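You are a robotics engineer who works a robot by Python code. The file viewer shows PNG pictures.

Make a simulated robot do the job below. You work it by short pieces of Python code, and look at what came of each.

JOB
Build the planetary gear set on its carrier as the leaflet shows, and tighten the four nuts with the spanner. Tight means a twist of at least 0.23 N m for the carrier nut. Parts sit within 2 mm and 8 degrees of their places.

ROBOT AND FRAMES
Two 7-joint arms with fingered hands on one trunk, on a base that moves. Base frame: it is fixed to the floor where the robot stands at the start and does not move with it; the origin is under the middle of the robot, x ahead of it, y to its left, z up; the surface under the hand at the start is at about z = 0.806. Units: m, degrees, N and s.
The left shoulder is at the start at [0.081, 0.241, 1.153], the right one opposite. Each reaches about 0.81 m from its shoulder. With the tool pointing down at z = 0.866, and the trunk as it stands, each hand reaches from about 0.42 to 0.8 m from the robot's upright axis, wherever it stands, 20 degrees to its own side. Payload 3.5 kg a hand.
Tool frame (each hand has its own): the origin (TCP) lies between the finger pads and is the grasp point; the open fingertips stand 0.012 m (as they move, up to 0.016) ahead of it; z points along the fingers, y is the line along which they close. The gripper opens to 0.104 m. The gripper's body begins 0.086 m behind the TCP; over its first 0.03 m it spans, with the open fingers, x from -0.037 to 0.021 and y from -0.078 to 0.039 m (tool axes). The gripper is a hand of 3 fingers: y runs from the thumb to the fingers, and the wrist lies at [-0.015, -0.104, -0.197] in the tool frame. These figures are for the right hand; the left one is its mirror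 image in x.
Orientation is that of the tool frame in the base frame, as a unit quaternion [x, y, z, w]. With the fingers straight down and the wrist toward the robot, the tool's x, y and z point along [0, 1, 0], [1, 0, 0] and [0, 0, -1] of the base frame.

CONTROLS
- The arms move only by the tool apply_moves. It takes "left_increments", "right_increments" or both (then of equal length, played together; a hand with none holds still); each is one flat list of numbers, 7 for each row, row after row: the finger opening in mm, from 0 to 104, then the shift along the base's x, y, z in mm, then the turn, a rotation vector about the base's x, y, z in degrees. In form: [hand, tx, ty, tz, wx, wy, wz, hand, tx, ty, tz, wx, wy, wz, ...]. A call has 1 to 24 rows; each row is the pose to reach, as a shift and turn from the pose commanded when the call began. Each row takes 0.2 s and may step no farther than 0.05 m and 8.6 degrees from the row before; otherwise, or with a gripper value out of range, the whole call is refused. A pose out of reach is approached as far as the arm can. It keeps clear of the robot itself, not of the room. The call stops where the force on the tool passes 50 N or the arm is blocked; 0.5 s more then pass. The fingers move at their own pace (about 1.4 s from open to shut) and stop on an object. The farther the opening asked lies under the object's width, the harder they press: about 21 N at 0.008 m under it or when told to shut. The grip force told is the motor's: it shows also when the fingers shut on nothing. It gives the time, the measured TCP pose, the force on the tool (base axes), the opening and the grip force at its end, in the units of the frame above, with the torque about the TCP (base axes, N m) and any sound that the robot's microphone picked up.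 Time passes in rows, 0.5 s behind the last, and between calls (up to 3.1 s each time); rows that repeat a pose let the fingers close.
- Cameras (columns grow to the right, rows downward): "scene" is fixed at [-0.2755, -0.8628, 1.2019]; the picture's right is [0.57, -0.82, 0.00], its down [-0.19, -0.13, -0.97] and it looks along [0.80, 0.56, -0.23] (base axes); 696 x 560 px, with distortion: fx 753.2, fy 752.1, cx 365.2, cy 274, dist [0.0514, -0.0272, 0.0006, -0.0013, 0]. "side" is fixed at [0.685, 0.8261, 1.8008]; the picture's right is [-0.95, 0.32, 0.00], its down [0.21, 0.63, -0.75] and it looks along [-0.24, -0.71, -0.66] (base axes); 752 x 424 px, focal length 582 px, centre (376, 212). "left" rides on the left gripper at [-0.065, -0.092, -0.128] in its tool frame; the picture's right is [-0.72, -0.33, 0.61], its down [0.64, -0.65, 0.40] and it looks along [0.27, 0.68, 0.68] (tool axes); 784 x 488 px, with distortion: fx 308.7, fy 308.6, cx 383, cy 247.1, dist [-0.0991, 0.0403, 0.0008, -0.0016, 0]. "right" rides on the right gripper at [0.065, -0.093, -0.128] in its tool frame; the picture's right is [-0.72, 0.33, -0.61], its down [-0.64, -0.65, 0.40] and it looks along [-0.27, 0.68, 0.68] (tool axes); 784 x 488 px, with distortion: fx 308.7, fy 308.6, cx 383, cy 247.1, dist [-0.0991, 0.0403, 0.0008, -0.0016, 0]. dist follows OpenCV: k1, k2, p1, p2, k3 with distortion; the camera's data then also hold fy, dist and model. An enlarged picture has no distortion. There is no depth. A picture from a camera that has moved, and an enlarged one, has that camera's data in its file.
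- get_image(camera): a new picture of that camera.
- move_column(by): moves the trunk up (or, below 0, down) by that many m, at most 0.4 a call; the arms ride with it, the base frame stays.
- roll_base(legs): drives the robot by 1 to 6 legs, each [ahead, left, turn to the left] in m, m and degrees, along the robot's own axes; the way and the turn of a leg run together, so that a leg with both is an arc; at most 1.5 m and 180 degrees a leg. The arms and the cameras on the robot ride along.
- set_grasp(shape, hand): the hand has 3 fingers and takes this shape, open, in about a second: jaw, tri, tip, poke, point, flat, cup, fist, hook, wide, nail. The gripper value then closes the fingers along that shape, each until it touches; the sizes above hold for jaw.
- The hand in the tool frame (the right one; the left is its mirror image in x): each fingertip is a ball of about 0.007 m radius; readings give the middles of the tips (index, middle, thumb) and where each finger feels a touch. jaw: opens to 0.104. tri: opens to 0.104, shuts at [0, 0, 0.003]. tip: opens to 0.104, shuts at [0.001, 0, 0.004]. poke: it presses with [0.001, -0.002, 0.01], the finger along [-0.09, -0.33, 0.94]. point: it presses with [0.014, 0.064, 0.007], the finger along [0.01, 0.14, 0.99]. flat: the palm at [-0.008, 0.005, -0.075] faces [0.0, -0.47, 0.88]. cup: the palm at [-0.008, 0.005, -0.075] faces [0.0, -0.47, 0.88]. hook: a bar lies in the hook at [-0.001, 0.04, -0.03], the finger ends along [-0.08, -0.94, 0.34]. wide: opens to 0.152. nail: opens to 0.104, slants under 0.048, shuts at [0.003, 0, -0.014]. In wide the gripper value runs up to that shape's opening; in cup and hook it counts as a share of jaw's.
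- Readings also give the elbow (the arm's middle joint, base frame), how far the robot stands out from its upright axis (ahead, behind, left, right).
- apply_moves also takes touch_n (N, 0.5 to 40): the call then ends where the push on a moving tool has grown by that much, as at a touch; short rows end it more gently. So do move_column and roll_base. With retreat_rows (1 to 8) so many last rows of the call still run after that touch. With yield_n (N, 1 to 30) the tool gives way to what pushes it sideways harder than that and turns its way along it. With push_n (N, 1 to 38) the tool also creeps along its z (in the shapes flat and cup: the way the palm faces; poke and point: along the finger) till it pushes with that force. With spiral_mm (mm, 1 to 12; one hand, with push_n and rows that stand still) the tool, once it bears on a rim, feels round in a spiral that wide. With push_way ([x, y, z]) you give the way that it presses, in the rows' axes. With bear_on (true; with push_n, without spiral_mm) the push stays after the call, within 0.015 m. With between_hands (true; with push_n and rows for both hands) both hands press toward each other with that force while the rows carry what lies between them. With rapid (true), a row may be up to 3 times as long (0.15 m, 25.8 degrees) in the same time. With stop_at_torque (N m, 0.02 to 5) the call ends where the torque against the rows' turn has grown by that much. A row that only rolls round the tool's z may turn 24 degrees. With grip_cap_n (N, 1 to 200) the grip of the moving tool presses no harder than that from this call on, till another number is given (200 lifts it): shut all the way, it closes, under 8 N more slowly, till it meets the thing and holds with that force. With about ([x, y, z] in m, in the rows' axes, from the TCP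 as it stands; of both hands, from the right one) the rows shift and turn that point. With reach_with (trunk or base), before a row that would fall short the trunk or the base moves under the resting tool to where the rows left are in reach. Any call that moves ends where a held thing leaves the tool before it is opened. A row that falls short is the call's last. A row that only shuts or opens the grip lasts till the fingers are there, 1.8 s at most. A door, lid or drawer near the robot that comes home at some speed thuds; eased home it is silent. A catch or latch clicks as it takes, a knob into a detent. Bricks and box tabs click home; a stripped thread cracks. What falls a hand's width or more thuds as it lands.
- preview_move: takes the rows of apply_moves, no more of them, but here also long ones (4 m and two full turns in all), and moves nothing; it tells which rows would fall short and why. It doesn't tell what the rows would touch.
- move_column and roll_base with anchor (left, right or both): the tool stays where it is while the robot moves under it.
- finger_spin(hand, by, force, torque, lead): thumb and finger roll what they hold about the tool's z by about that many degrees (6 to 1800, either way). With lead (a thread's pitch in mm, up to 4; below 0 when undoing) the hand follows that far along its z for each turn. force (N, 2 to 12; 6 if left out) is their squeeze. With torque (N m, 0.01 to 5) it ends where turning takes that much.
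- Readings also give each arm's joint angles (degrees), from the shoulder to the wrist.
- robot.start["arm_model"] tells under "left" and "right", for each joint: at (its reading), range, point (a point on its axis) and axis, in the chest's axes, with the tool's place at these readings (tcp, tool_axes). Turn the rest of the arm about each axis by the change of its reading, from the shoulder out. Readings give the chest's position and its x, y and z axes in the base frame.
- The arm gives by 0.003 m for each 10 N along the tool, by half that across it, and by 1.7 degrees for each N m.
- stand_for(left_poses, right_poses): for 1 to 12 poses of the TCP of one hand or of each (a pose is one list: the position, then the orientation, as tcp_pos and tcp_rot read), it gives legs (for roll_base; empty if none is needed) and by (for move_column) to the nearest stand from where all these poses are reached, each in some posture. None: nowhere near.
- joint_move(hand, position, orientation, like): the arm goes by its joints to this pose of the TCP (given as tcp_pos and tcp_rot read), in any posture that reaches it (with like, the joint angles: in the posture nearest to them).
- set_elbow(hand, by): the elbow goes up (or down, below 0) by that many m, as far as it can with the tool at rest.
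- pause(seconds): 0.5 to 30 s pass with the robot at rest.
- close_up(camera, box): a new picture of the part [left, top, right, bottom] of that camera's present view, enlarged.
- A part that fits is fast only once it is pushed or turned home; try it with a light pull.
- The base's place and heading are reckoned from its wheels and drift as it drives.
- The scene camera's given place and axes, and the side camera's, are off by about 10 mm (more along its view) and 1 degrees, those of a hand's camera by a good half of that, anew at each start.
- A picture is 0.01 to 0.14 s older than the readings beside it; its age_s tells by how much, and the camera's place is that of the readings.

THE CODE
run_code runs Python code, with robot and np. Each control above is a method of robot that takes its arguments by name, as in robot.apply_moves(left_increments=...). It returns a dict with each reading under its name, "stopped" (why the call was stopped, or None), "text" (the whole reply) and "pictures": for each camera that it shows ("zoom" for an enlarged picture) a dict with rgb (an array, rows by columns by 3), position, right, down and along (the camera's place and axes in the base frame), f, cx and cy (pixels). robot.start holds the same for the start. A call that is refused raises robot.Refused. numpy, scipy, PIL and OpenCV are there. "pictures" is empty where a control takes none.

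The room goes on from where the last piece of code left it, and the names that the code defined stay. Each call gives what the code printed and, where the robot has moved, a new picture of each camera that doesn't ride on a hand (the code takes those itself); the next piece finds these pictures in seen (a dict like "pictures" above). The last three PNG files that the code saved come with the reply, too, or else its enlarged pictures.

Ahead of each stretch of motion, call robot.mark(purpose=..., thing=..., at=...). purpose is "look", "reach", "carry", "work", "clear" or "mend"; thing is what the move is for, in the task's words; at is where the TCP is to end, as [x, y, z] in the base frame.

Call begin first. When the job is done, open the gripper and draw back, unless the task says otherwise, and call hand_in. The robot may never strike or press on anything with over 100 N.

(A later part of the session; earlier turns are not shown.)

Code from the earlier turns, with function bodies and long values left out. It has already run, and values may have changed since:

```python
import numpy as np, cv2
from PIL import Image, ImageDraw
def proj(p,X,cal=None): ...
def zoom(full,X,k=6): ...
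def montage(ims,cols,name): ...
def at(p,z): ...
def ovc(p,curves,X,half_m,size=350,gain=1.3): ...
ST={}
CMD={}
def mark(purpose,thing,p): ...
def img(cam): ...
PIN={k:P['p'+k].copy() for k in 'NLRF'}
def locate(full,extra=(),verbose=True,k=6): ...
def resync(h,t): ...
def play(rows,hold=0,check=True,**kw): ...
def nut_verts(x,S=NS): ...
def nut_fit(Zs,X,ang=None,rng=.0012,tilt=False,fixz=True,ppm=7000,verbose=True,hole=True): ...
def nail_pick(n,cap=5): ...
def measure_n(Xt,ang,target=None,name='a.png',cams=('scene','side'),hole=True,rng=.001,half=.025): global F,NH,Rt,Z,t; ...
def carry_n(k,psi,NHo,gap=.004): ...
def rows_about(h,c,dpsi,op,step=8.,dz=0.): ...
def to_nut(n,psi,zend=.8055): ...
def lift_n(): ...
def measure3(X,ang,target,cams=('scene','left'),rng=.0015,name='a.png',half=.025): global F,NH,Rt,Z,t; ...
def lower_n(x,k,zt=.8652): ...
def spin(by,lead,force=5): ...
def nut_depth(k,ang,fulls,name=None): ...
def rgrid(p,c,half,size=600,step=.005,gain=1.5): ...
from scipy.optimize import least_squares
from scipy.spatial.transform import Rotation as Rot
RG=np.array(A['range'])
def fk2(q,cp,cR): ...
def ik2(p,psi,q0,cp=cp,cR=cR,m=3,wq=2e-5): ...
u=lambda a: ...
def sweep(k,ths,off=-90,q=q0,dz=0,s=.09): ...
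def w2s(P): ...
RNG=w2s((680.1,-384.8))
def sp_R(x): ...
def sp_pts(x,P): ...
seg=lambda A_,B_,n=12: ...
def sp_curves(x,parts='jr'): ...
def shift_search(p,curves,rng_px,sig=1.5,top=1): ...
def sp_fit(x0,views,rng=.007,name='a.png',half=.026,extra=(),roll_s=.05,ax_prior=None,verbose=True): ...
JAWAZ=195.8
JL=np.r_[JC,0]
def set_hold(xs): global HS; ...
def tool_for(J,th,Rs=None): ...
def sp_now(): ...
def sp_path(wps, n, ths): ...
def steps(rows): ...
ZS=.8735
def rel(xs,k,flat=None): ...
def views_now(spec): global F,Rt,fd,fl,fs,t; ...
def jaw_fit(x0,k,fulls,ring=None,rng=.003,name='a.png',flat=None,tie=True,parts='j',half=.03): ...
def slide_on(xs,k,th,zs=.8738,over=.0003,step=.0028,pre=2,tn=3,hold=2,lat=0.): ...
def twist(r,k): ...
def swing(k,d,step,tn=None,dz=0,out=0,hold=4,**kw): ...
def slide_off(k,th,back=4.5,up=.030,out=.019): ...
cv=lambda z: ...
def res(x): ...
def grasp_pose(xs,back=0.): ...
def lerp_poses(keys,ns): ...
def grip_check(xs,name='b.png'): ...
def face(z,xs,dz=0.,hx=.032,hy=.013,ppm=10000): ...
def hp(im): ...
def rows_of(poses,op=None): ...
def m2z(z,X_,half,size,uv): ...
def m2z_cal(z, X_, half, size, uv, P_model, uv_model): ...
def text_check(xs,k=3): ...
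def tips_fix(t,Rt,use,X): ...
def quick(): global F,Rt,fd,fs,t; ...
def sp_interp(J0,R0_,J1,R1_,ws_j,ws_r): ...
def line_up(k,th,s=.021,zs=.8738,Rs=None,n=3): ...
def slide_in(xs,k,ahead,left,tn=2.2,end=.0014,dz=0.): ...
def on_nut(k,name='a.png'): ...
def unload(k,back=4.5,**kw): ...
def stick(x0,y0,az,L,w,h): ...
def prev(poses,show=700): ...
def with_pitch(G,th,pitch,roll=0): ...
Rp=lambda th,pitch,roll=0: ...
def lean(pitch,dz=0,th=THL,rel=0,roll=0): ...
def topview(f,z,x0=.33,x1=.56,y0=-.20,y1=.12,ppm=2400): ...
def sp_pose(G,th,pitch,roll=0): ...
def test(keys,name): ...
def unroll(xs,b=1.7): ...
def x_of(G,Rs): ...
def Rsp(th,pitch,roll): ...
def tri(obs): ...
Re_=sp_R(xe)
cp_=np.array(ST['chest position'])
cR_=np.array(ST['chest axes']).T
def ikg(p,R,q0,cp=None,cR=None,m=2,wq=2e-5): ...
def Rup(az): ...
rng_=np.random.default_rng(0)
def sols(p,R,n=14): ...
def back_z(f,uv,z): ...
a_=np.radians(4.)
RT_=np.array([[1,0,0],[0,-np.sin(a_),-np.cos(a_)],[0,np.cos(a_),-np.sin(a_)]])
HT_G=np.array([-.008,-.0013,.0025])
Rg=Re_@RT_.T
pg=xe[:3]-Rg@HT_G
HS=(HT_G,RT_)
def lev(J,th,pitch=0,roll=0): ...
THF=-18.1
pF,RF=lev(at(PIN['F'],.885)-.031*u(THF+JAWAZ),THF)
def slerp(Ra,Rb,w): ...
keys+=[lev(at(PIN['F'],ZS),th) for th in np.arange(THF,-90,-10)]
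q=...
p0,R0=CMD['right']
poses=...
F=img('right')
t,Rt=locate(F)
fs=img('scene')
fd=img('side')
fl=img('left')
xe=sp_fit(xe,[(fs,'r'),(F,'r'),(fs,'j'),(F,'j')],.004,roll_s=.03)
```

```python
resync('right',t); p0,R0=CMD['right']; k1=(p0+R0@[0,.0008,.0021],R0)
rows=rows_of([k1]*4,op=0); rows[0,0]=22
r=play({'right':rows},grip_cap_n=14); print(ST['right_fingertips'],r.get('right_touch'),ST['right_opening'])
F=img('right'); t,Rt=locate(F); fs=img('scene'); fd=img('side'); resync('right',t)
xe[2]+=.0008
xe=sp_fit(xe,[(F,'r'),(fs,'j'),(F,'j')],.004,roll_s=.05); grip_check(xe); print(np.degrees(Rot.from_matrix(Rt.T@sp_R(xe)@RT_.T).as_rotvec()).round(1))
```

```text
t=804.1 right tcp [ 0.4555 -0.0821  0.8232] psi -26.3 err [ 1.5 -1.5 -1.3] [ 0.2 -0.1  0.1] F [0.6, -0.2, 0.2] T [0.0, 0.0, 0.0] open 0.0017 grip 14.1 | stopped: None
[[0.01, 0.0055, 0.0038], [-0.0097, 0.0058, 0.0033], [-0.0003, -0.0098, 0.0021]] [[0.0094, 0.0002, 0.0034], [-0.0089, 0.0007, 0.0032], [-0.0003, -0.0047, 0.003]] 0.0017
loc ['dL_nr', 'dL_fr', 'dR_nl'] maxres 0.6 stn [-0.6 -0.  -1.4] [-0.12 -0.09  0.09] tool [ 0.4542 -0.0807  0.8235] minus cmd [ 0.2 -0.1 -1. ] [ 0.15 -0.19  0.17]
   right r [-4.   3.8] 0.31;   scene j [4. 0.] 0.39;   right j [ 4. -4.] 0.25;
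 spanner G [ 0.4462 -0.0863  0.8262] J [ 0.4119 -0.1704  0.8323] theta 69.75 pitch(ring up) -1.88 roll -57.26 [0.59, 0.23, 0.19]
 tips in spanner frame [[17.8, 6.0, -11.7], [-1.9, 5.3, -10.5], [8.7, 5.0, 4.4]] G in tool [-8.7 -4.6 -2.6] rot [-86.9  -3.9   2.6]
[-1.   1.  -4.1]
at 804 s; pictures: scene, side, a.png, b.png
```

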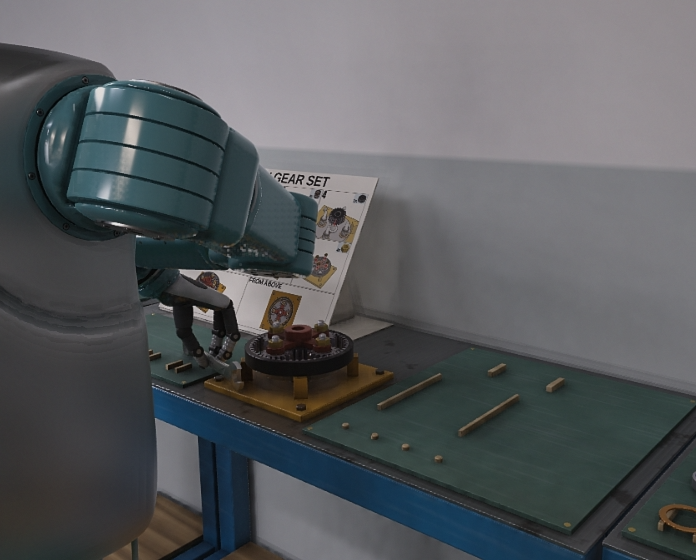

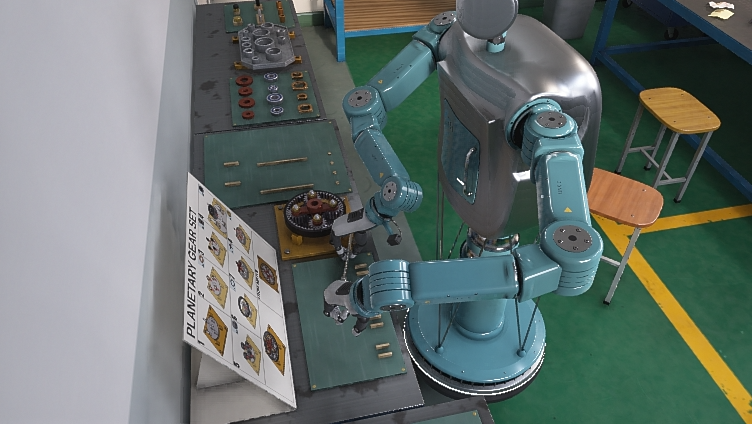

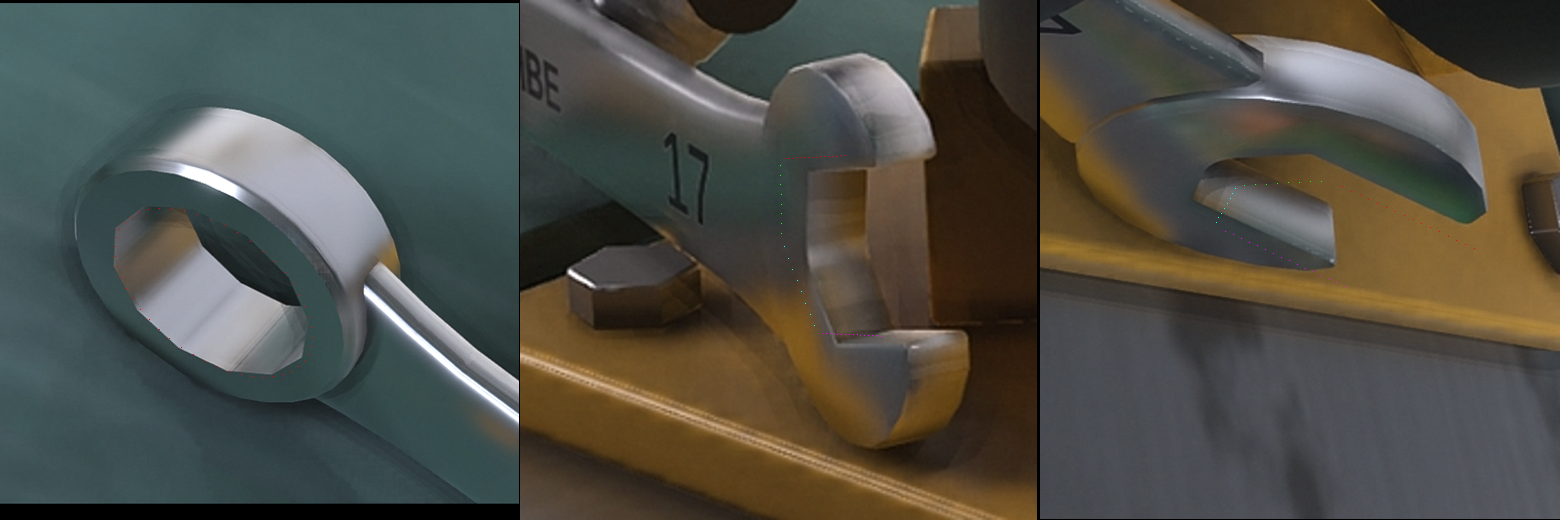

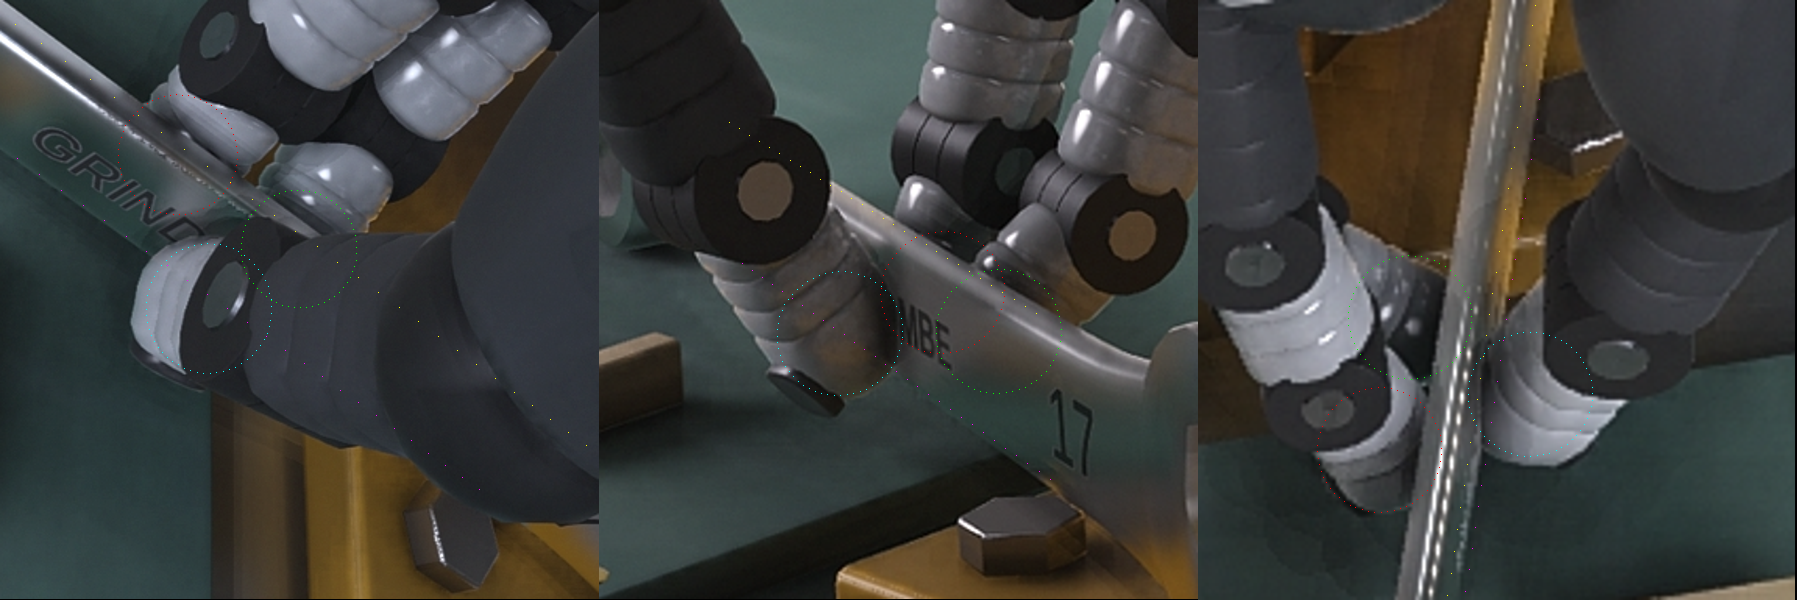

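```python
def eul(x):
    R=sp_R(x); th=np.degrees(np.arctan2(R[1,0],R[0,0])); pt=np.degrees(np.arcsin(R[2,0])); ro=np.degrees(np.arctan2(R[2,1],R[2,2])); return th,pt,ro
def gcheck(x): print(' th/pitch/roll',np.round(eul(x),2),'G in tool',(Rt.T@(x[:3]-t)*1000).round(1),'rot in tool',np.degrees(Rot.from_matrix(Rt.T@sp_R(x)@RT_.T).as_rotvec()).round(1))
xe=x_of(np.array([.4492,-.0875,.8227]),Rsp(68,-2.8,-90))
xe=sp_fit(xe,[(F,'r'),(fs,'j'),(F,'j')],.004,roll_s=.05); grip_check(xe); gcheck(xe)
```

```text
right r [-0.3 -1. ] 0.46;   scene j [-0.7  0.3] 0.44;   right j [0.  0.7] 0.57;
 spanner G [ 0.4483 -0.0866  0.8241] J [ 0.4148 -0.1711  0.8301] theta 70.08 pitch(ring up) -1.76 roll -57.27 [0.98, 0.94, 0.92]
 tips in spanner frame [[17.2, 3.8, -9.8], [-2.5, 3.1, -8.5], [8.1, 3.1, 6.3]] G in tool [-7.9 -2.6 -0.4] rot [-86.   -4.3   2.9]
 th/pitch/roll [ 68.32  -1.76 -89.91] G in tool [-7.9 -2.6 -0.4] rot in tool [-0.1  1.1 -4.6]
at 804 s; pictures: a.png, b.png
```

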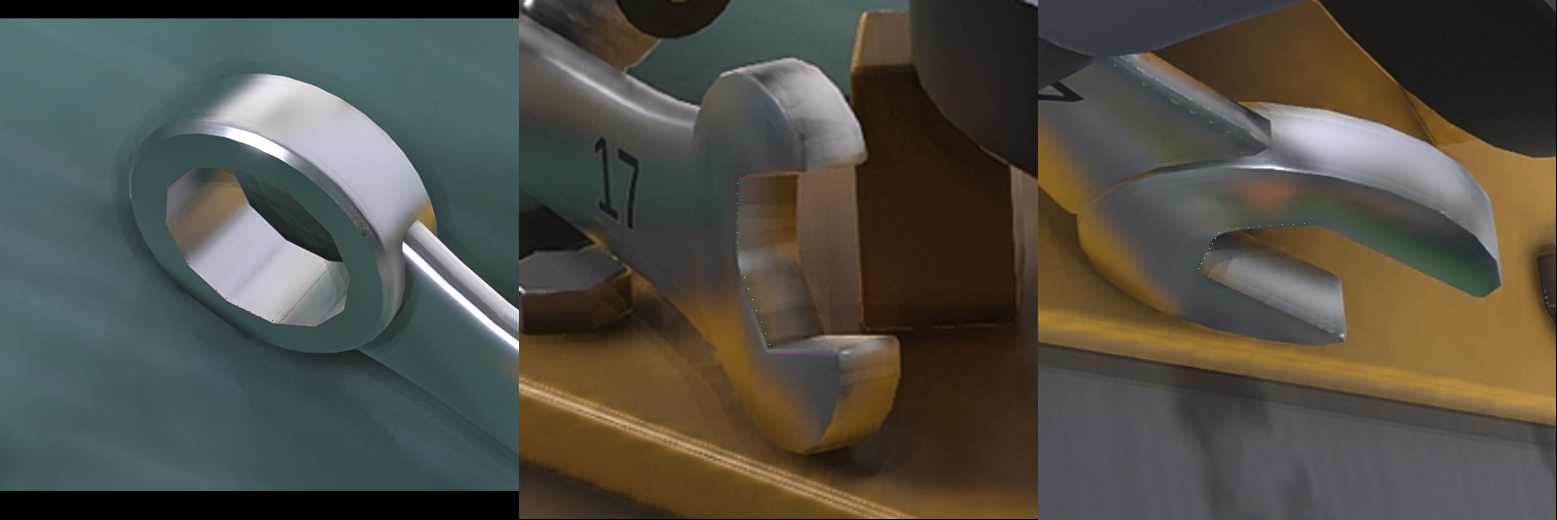

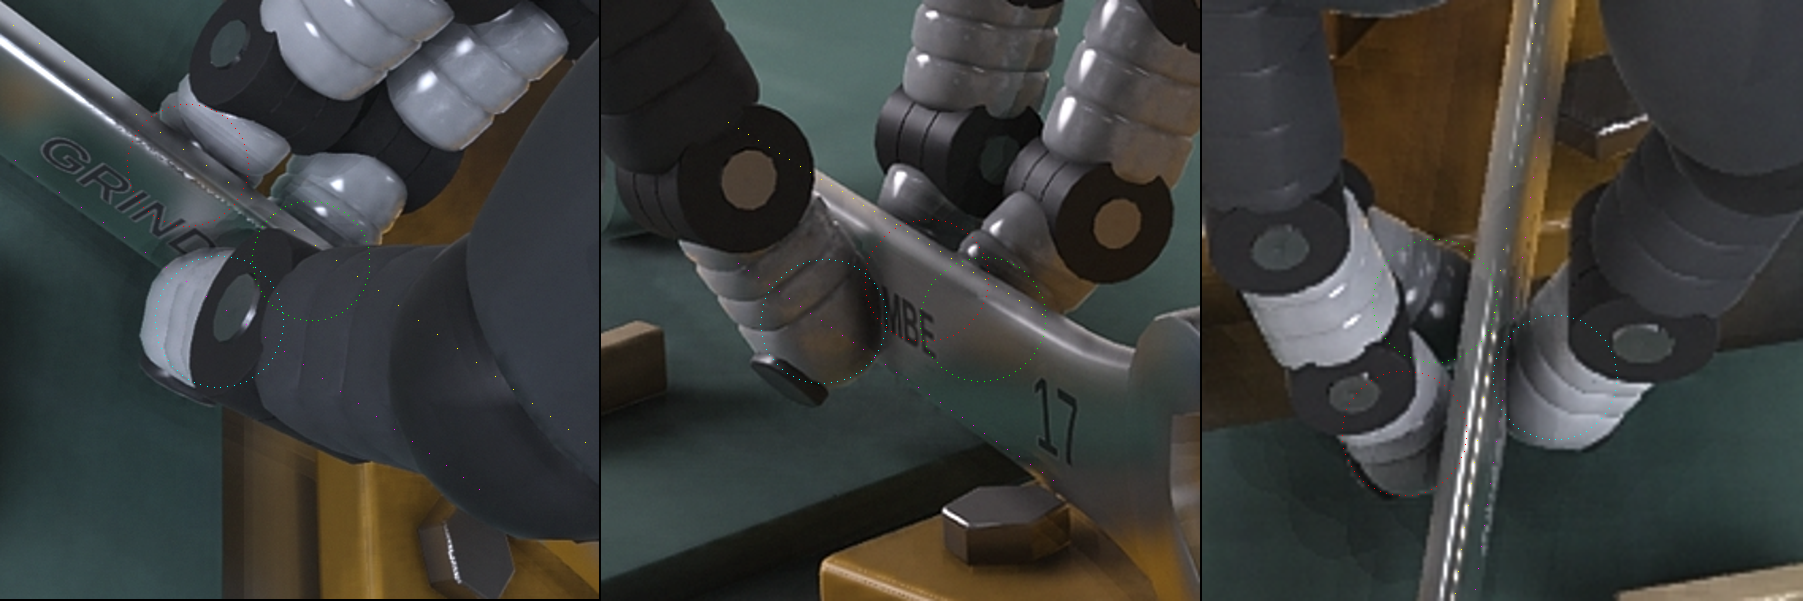

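```python
from scipy.interpolate import PchipInterpolator as PC
set_hold(xe)
pF,RF=lev(at(PIN['F'],.887)-.032*u(THF+JAWAZ),THF); p0,R0=CMD['right']
tk=[0,1,3,5,8,11,14,17,20,22]
Pk=[p0,p0+[0,0,.004],p0+[.001,-.001,.036],np.array([.457,-.092,.905]),np.array([.475,-.15,.942]),np.array([.515,-.222,.95]),np.array([.575,-.258,.945]),np.array([.632,-.26,.922]),pF+[-.004,-.003,.006],pF]
Wk=[0,0,0,.02,.17,.37,.58,.79,.97,1]
ti=np.arange(1,23); Pp=PC(tk,np.array(Pk))(ti); Wp=PC(tk,Wk)(ti)
path=[(p,slerp(R0,RF,w)) for p,w in zip(Pp,Wp)]; rows=rows_of(path+[path[-1]]*2); print(steps(rows))
for p,R in path[1::2]:
    Rs=R@HS[1]; G=p+R@HS[0]; print(G.round(3),(G+Rs@JL).round(3),(G+Rs@np.r_[RNG,0]).round(3),(p+R@[-.01,.045,-.08]).round(3))
pv=prev(path,300)
if 'every row' in pv['text'] and steps(rows)[1]<8.6:
    mark('carry','spanner to the far nut',pF)
    r=play({'right':rows}); print(ST['right_fingertips'],r.get('right_touch'),ST['right_opening'],r.get('right_mean force'),ST['right_joint angles'],ST['right_elbow'])
    quick(); fl=img('left'); xs=sp_now(); X=xs[:3]
    montage([ovc(zoom(f,X,k),sp_curves(xs,'jrh'),X,.13,size=760) for f,k in ((fs,3),(fd,3))]+[Image.fromarray(F['rgb']),Image.fromarray(fl['rgb'])],2,'a.png')
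```

```text
(np.float64(29.9), np.float64(8.5))
[ 0.449 -0.087  0.841] [ 0.415 -0.171  0.847] [0.483 0.    0.839] [ 0.487 -0.104  0.924]
[ 0.45  -0.091  0.883] [ 0.416 -0.175  0.889] [ 0.485 -0.004  0.882] [ 0.489 -0.109  0.966]
[ 0.454 -0.111  0.921] [ 0.416 -0.194  0.922] [ 0.494 -0.027  0.925] [ 0.494 -0.138  1.001]
[ 0.468 -0.155  0.942] [ 0.418 -0.23   0.932] [ 0.52  -0.078  0.957] [ 0.509 -0.2    1.011]
[ 0.492 -0.204  0.949] [ 0.429 -0.268  0.929] [ 0.556 -0.141  0.972] [ 0.53  -0.269  1.003]
[ 0.525 -0.24   0.949] [ 0.452 -0.288  0.924] [ 0.602 -0.194  0.978] [ 0.556 -0.32   0.985]
[ 0.567 -0.259  0.945] [ 0.484 -0.288  0.92 ] [ 0.652 -0.232  0.974] [ 0.586 -0.348  0.96 ]
[ 0.607 -0.259  0.932] [ 0.519 -0.269  0.911] [ 0.698 -0.254  0.956] [ 0.611 -0.352  0.926]
[ 0.639 -0.256  0.913] [ 0.549 -0.247  0.9  ] [ 0.73  -0.269  0.926] [ 0.626 -0.344  0.887]
[ 0.659 -0.245  0.893] [ 0.571 -0.223  0.89 ] [ 0.749 -0.272  0.896] [ 0.633 -0.325  0.854]
[ 0.663 -0.242  0.887] [ 0.576 -0.217  0.887] [ 0.752 -0.272  0.887] [ 0.634 -0.319  0.845]
every row is in reach
right fingertips at the last pose, as now bent (base frame): [[0.682, -0.243, 0.878], [0.663, -0.239, 0.879], [0.673, -0.242, 0.894]]
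t=809.2 right tcp [ 0.6718 -0.2439  0.8843] psi -158.4 err [1.3 0.2 0.6] [-0.  -0.1  0. ] F [0.7, -0.3, -1.3] T [0.01, -0.05, 0.04] open 0.0021 grip 13.5 | stopped: None
[[0.0097, 0.0054, 0.0043], [-0.0094, 0.0063, 0.0041], [0.0003, -0.0093, 0.0022]] [[0.0076, 0.0004, 0.0025], [-0.009, 0.0021, 0.0031], [-0.0005, -0.0036, 0.0019]] 0.0021 [0.07, 0.08, -1.82] [70.7, 20.0, -56.1, 50.2, 98.9, -62.8, 120.1] [0.3449, -0.5108, 1.0273]
at 809 s; pictures: scene, side, a.png
```

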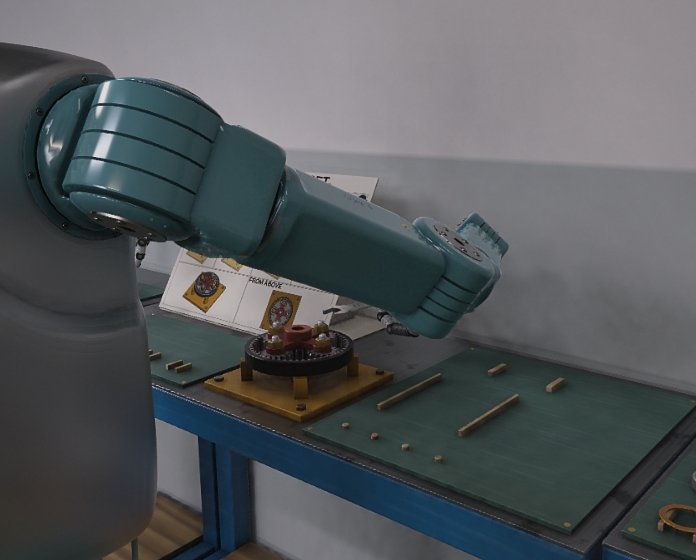

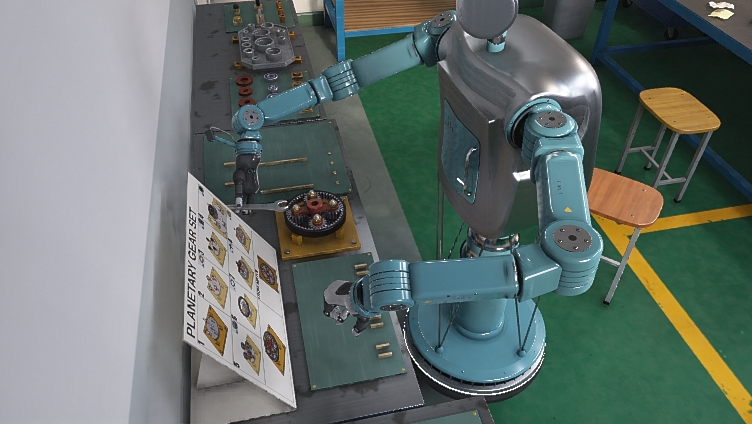

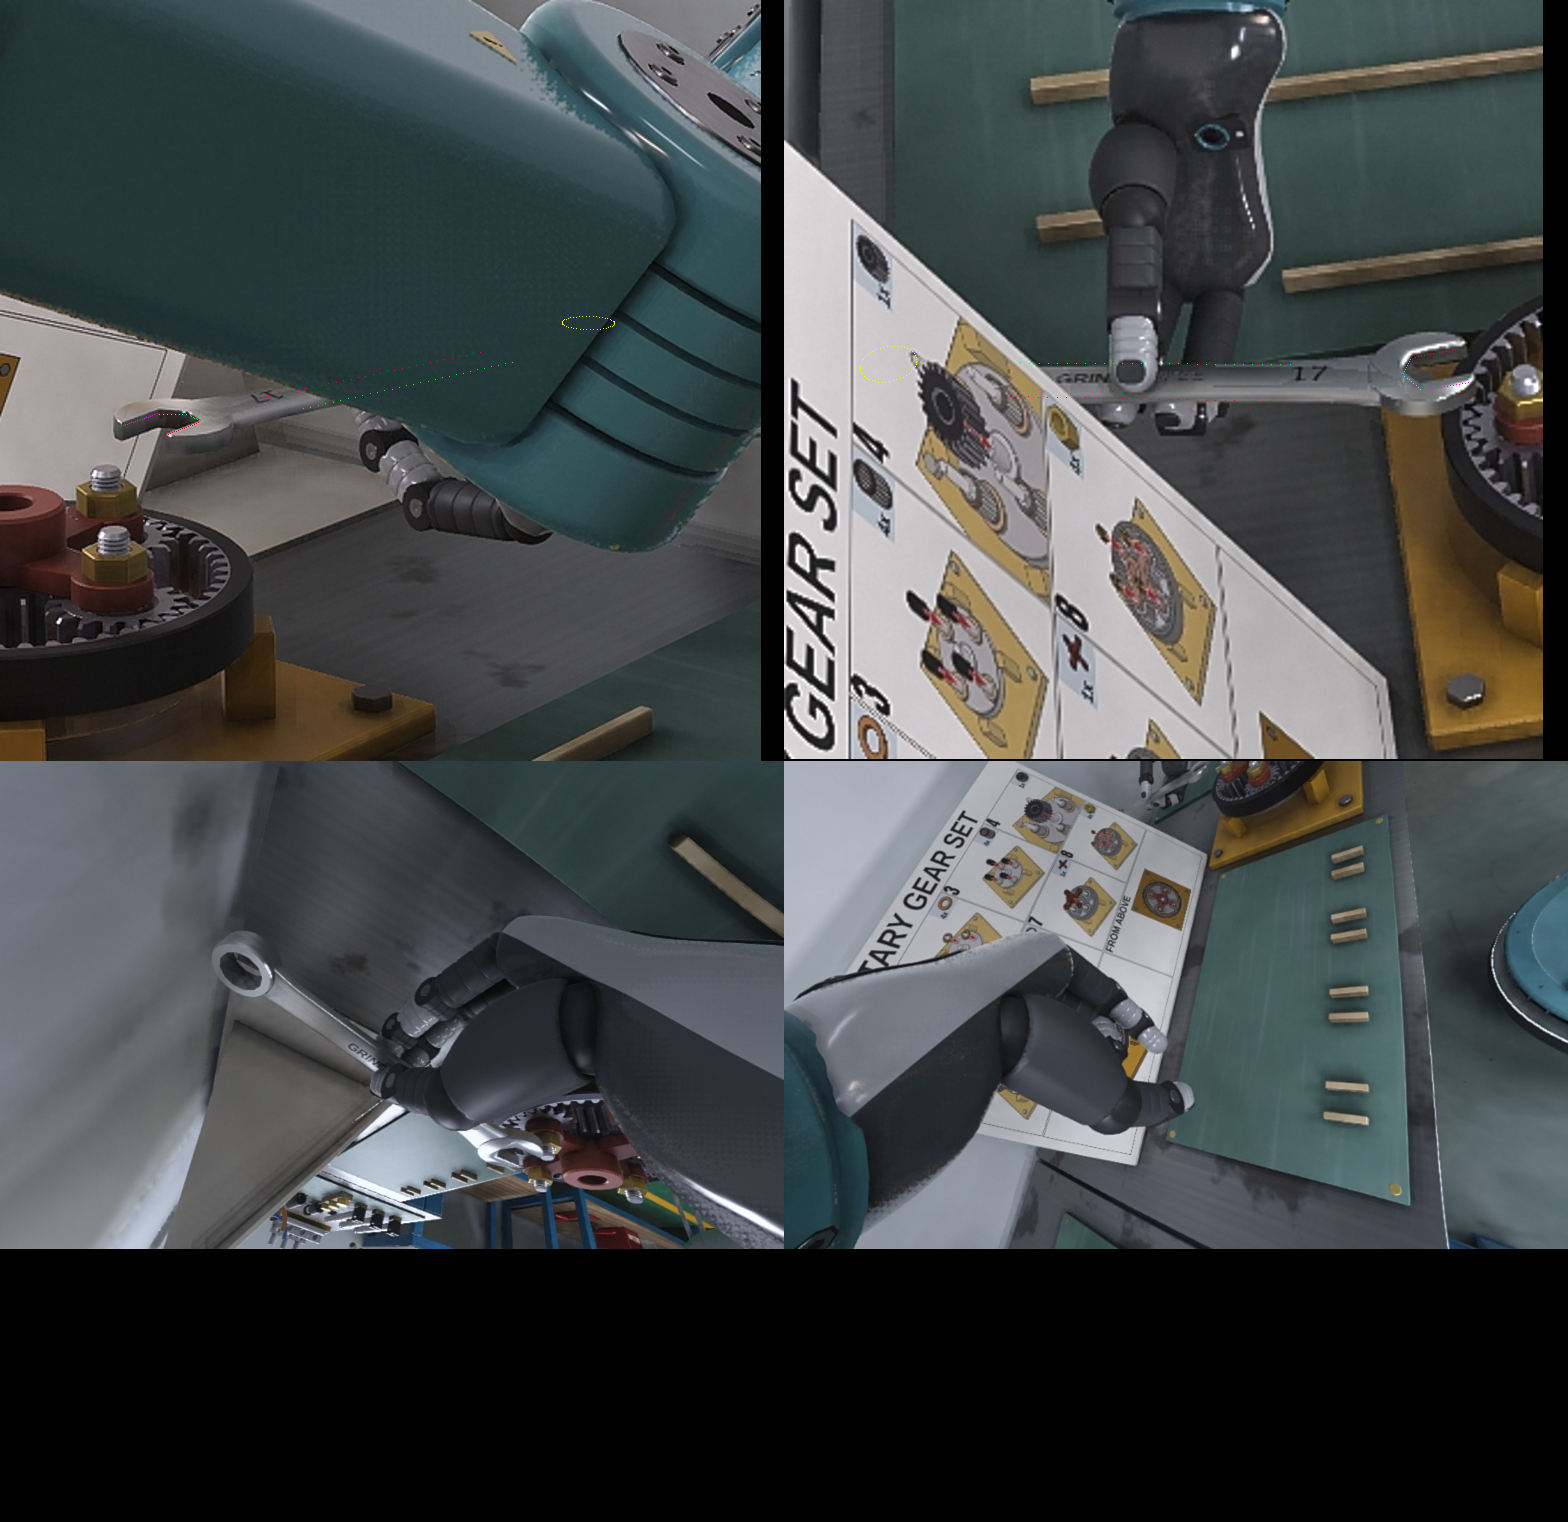

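```python
F=img('right'); t,Rt=locate(F); resync('right',t); fs=img('scene'); fd=img('side')
xs=sp_fit(sp_now(),[(F,'r'),(F,'j'),(fs,'j'),(fd,'j')],.005,roll_s=.05); gcheck(xs); rel(xs,'F')
XF=at(PIN['F'],.8721); Zs=[zoom(fs,XF),zoom(fd,XF)]
nf=nut_fit(Zs,XF,ang=27.7,hole=False); print(nf)
```

```text
loc ['N', 'L', 'F'] maxres 0.8 stn [-2.1 -0.8 -1.1] [-0.13  0.03  0.04] tool [ 0.6708 -0.2435  0.8838] minus cmd [0.3 0.6 0.1] [-0.1  -0.04  0.02]
   right r [0.5 0.2] 0.67;   right j [ 1.7 -0.2] 0.7;   scene j [ 0.  -0.2] 0.69;   side j [ 0.2 -0.7] 0.69;
 spanner G [ 0.6632 -0.2416  0.8868] J [ 0.5752 -0.2181  0.8875] theta -17.01 pitch(ring up) -0.52 roll 2.51 [0.96, 0.85, 0.19, 0.83]
 th/pitch/roll [-16.99  -0.52   2.52] G in tool [-8.1 -2.3 -0.6] rot in tool [ 2.3  0.1 -4.2]
 nut ahead 31.59 left -1.97 up -14.02 mm; jaw minus nut 1.05 deg
 nut [ 0.5437 -0.2153  0.8722] flat az 27.7  [0.88, 0.84]
(array([ 0.5437, -0.2153,  0.8722,  0.0277, -0.    , -0.    ]), [0.88, 0.84])
at 809 s; pictures: a.png
```

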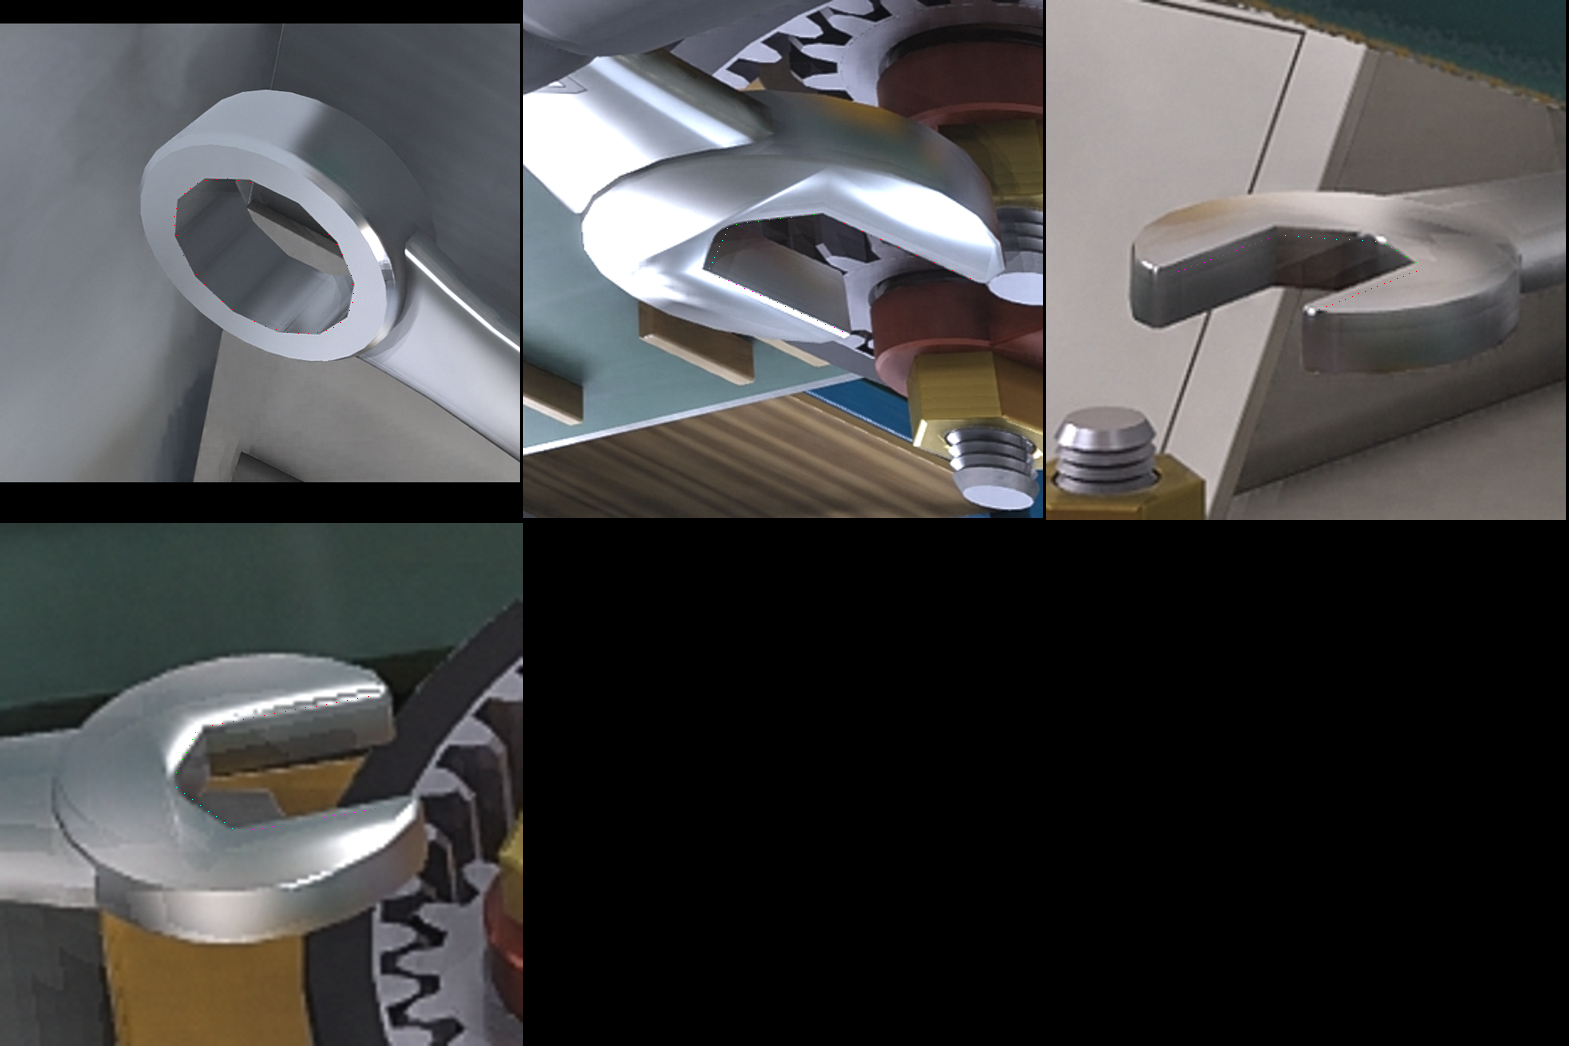

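```python
th_,pt_,ro_=eul(xs); xs=x_of(xs[:3]+[0,0,.0003],Rsp(th_,pt_,ro_-1.2)); set_hold(xs)
mark('work','far nut: spanner on and tighten',lev(at(PIN['F'],ZS),THF)[0])
r=line_up('F',THF,s=.0225,zs=.8742,n=4)
F=img('right'); t,Rt=locate(F); resync('right',t); fs=img('scene'); fd=img('side')
xs=sp_fit(sp_now(),[(F,'r'),(F,'j'),(fs,'j'),(fd,'j')],.004,roll_s=.05); gcheck(xs); rel(xs,'F')
xj=jaw_fit(xs,'F',[fs,fd,F],ring=[F],name='b.png')
```

```text
t=810.4 right tcp [ 0.6634 -0.2434  0.872 ] psi -148.6 err [2.1 0.3 1. ] [ 0.2 -0.2  0.2] F [0.6, 0.0, -1.4] T [-0.01, -0.02, 0.03] open 0.0021 grip 14.1 | stopped: None
[[0.0097, 0.0054, 0.0043], [-0.0094, 0.0063, 0.0041], [0.0003, -0.0093, 0.0022]] [[0.0075, -0.0009, 0.0029], [-0.0088, 0.0017, 0.0027], [0.0006, -0.0047, 0.0021]] [0.18, -0.41, -1.09]
loc ['N', 'L', 'R', 'F'] maxres 1.3 stn [-0.2  0.5 -1.6] [-0.1   0.11  0.07] tool [ 0.6613 -0.243   0.8708] minus cmd [-0.   0.8 -0.2] [ 0.23 -0.18  0.15]
   right r [ 0.2 -0.2] 0.71;   right j [-0.3 -0.8] 0.79;   scene j [-0.3  0.2] 0.61;   side j [0.  0.3] 0.76;
 spanner G [ 0.6537 -0.2408  0.8736] J [ 0.5661 -0.2156  0.8735] theta -18.08 pitch(ring up) 0.04 roll 1.45 [0.98, 0.85, 0.25, 0.96]
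 th/pitch/roll [-18.08   0.04   1.45] G in tool [-8.1 -2.3 -0.5] rot in tool [ 2.2  0.2 -4.2]
 nut ahead 22.48 left 0.81 up 0.00 mm; jaw minus nut -0.02 deg
  tie scene [-0.17 -0.17] 0.37; jaw [-0.3 -0.2] 0.64
  tie side [ 0.   -0.17] 0.44; jaw [0.  0.3] 0.76
  tie right [ 0.   -0.17] 0.56; jaw [-0.3  0. ] 0.8
  ring right [0. 0.] 0.75
 spanner G [ 0.6537 -0.2408  0.874 ] J [ 0.5663 -0.2153  0.8735] theta -18.26 pitch(ring up) 0.22 roll 1.52 [0.73, 0.9, 0.94, 0.37]
 nut ahead 22.63 left 1.17 up -0.05 mm; jaw minus nut -0.21 deg
at 810 s; pictures: scene, side, a.png, b.png
```

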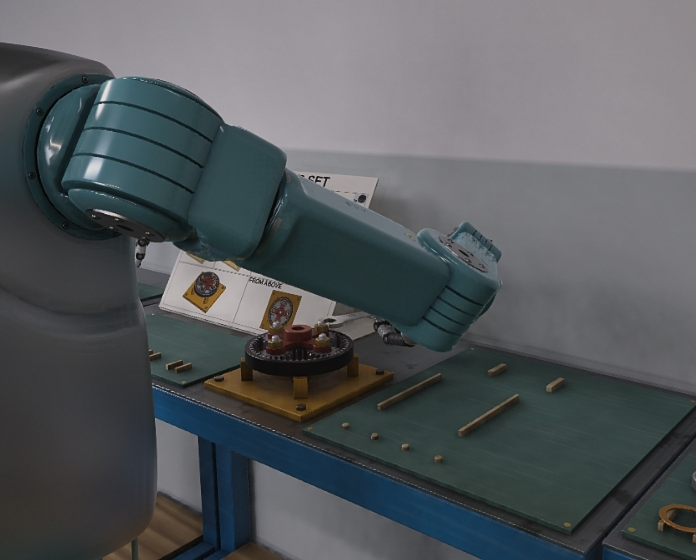

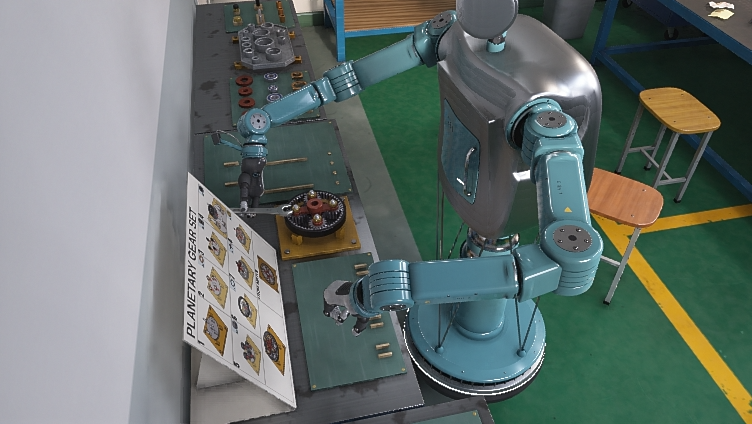

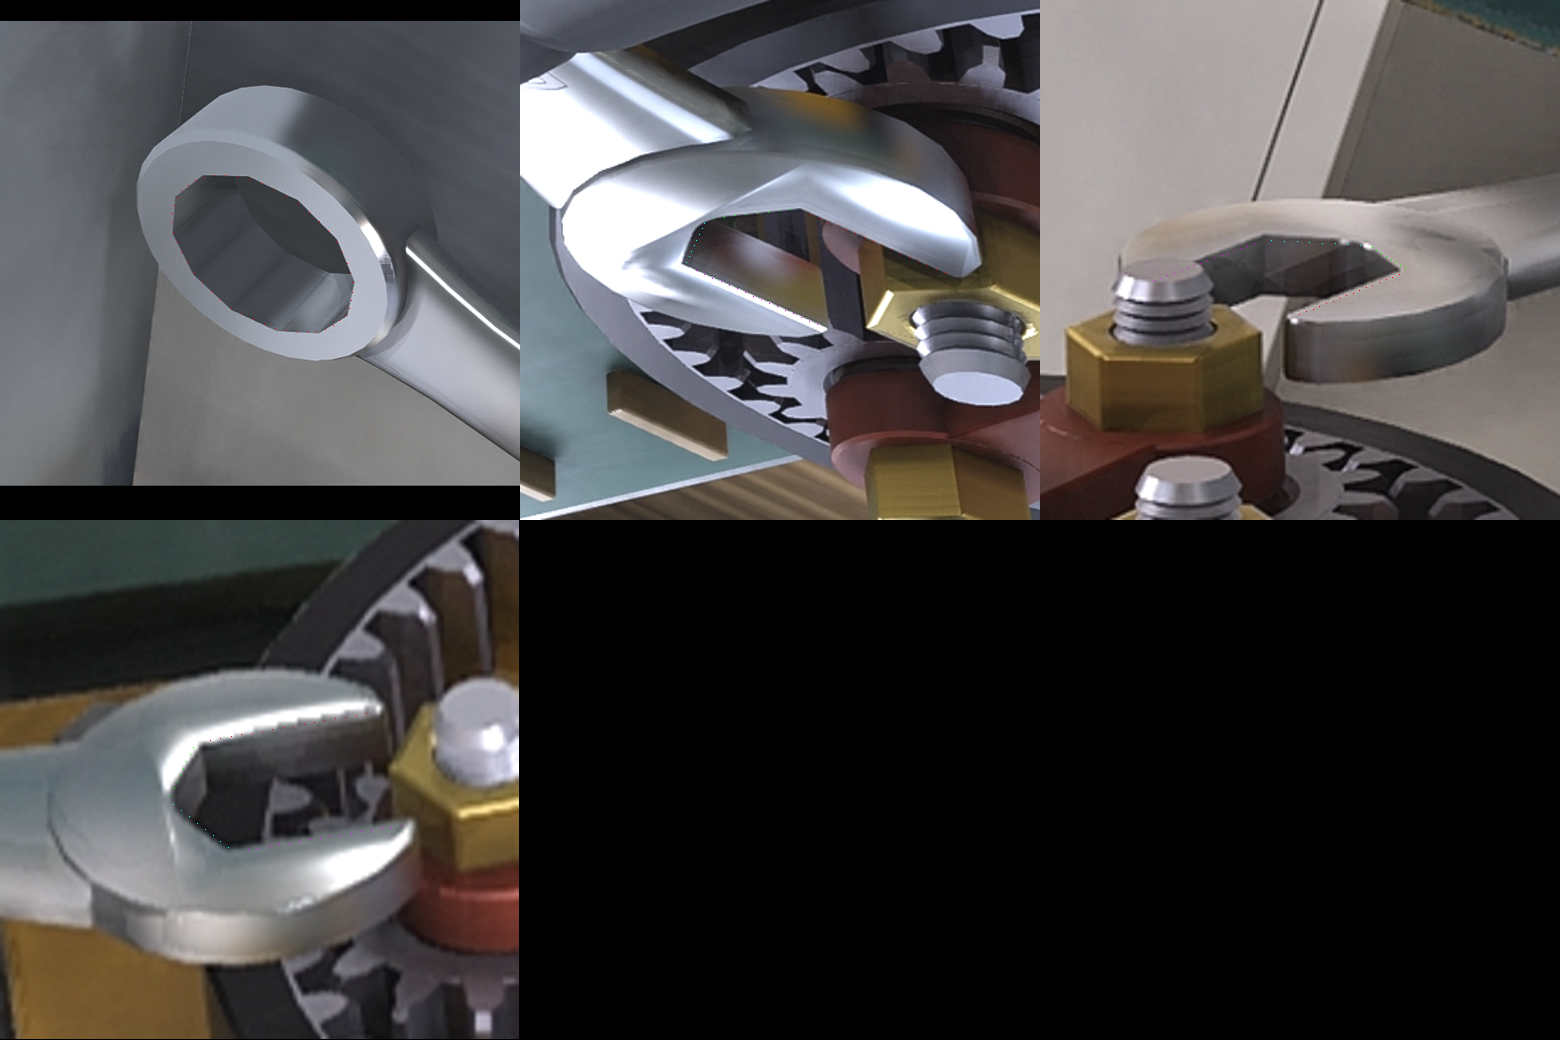

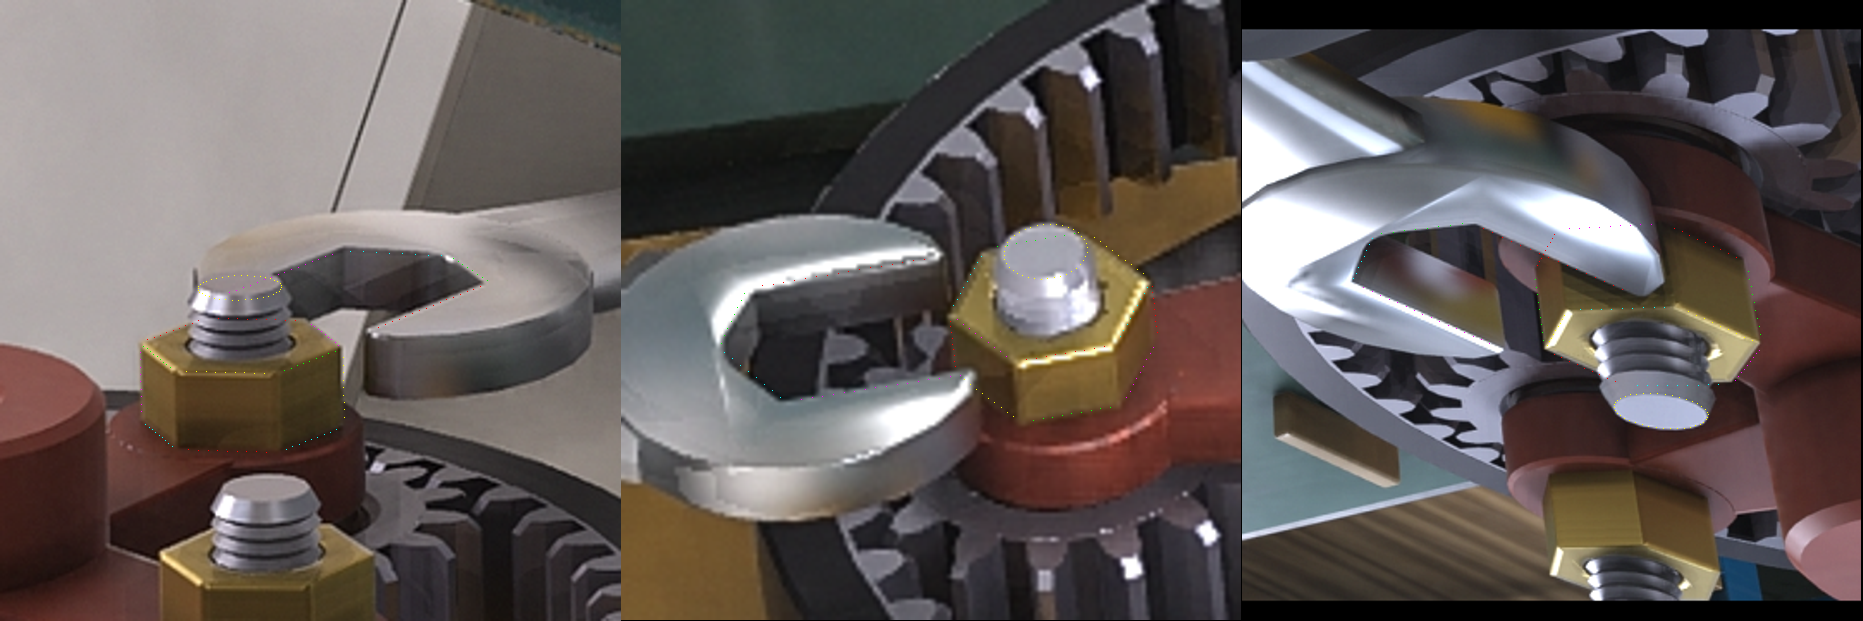

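```python
set_hold(xj)
r=slide_in(xj,'F',.0226,.0010,tn=3,end=.0018,dz=0.)
F=img('right'); t,Rt=locate(F); resync('right',t); fs=img('scene'); fd=img('side')
xs=sp_fit(sp_now(),[(F,'r'),(F,'j'),(fs,'j'),(fd,'j')],.003,roll_s=.05); gcheck(xs); rel(xs,'F')
```

```text
t=812.1 right tcp [ 0.6577 -0.2451  0.8717] psi -149.7 err [17.3 -2.   0.9] [ 0.3 -0.1  0.1] F [-0.3, 0.1, -1.2] T [0.0, 0.0, -0.03] open 0.0011 grip 14.0 | stopped: stopped in row 6 (right hand): the force on the tool changed by as much as was asked; the commanded pose now lies on the row's line, as far along as the tool got
    ["stopped in row 6 (right hand): the force on the tool changed by as much as was asked; the commanded pose now lies on the row's line, as far along as the tool got"]
[[0.0084, 0.0036, 0.004], [-0.0081, 0.0049, 0.003], [-0.0001, -0.0074, 0.002]] [[0.0086, 0.0011, 0.0038], [-0.0082, 0.0017, 0.0018], [0.0013, -0.0036, 0.0018]] None
loc ['N', 'L', 'R', 'F'] maxres 1.2 stn [-0.9  0.9 -1.3] [-0.05  0.12  0.09] tool [ 0.6568 -0.2441  0.87  ] minus cmd [-0.9  1.  -1.7] [ 0.02 -0.01  0.02]
   right r [ 0.3 -0.8] 0.74;   right j [-0.8 -1.2] 0.81;   scene j [-0.7  0.3] 0.59;   side j [-0.2  0.5] 0.75;
 spanner G [ 0.6494 -0.2421  0.8726] J [ 0.5621 -0.2163  0.8719] theta -18.47 pitch(ring up) 0.36 roll 2.35 [1.0, 0.85, 0.17, 1.0]
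 th/pitch/roll [-18.48   0.36   2.35] G in tool [-7.8 -2.  -0.6] rot in tool [ 3.1  0.6 -4.6]
 nut ahead 18.49 left 0.02 up 1.61 mm; jaw minus nut -0.42 deg
at 812 s; pictures: scene, side, a.png
```

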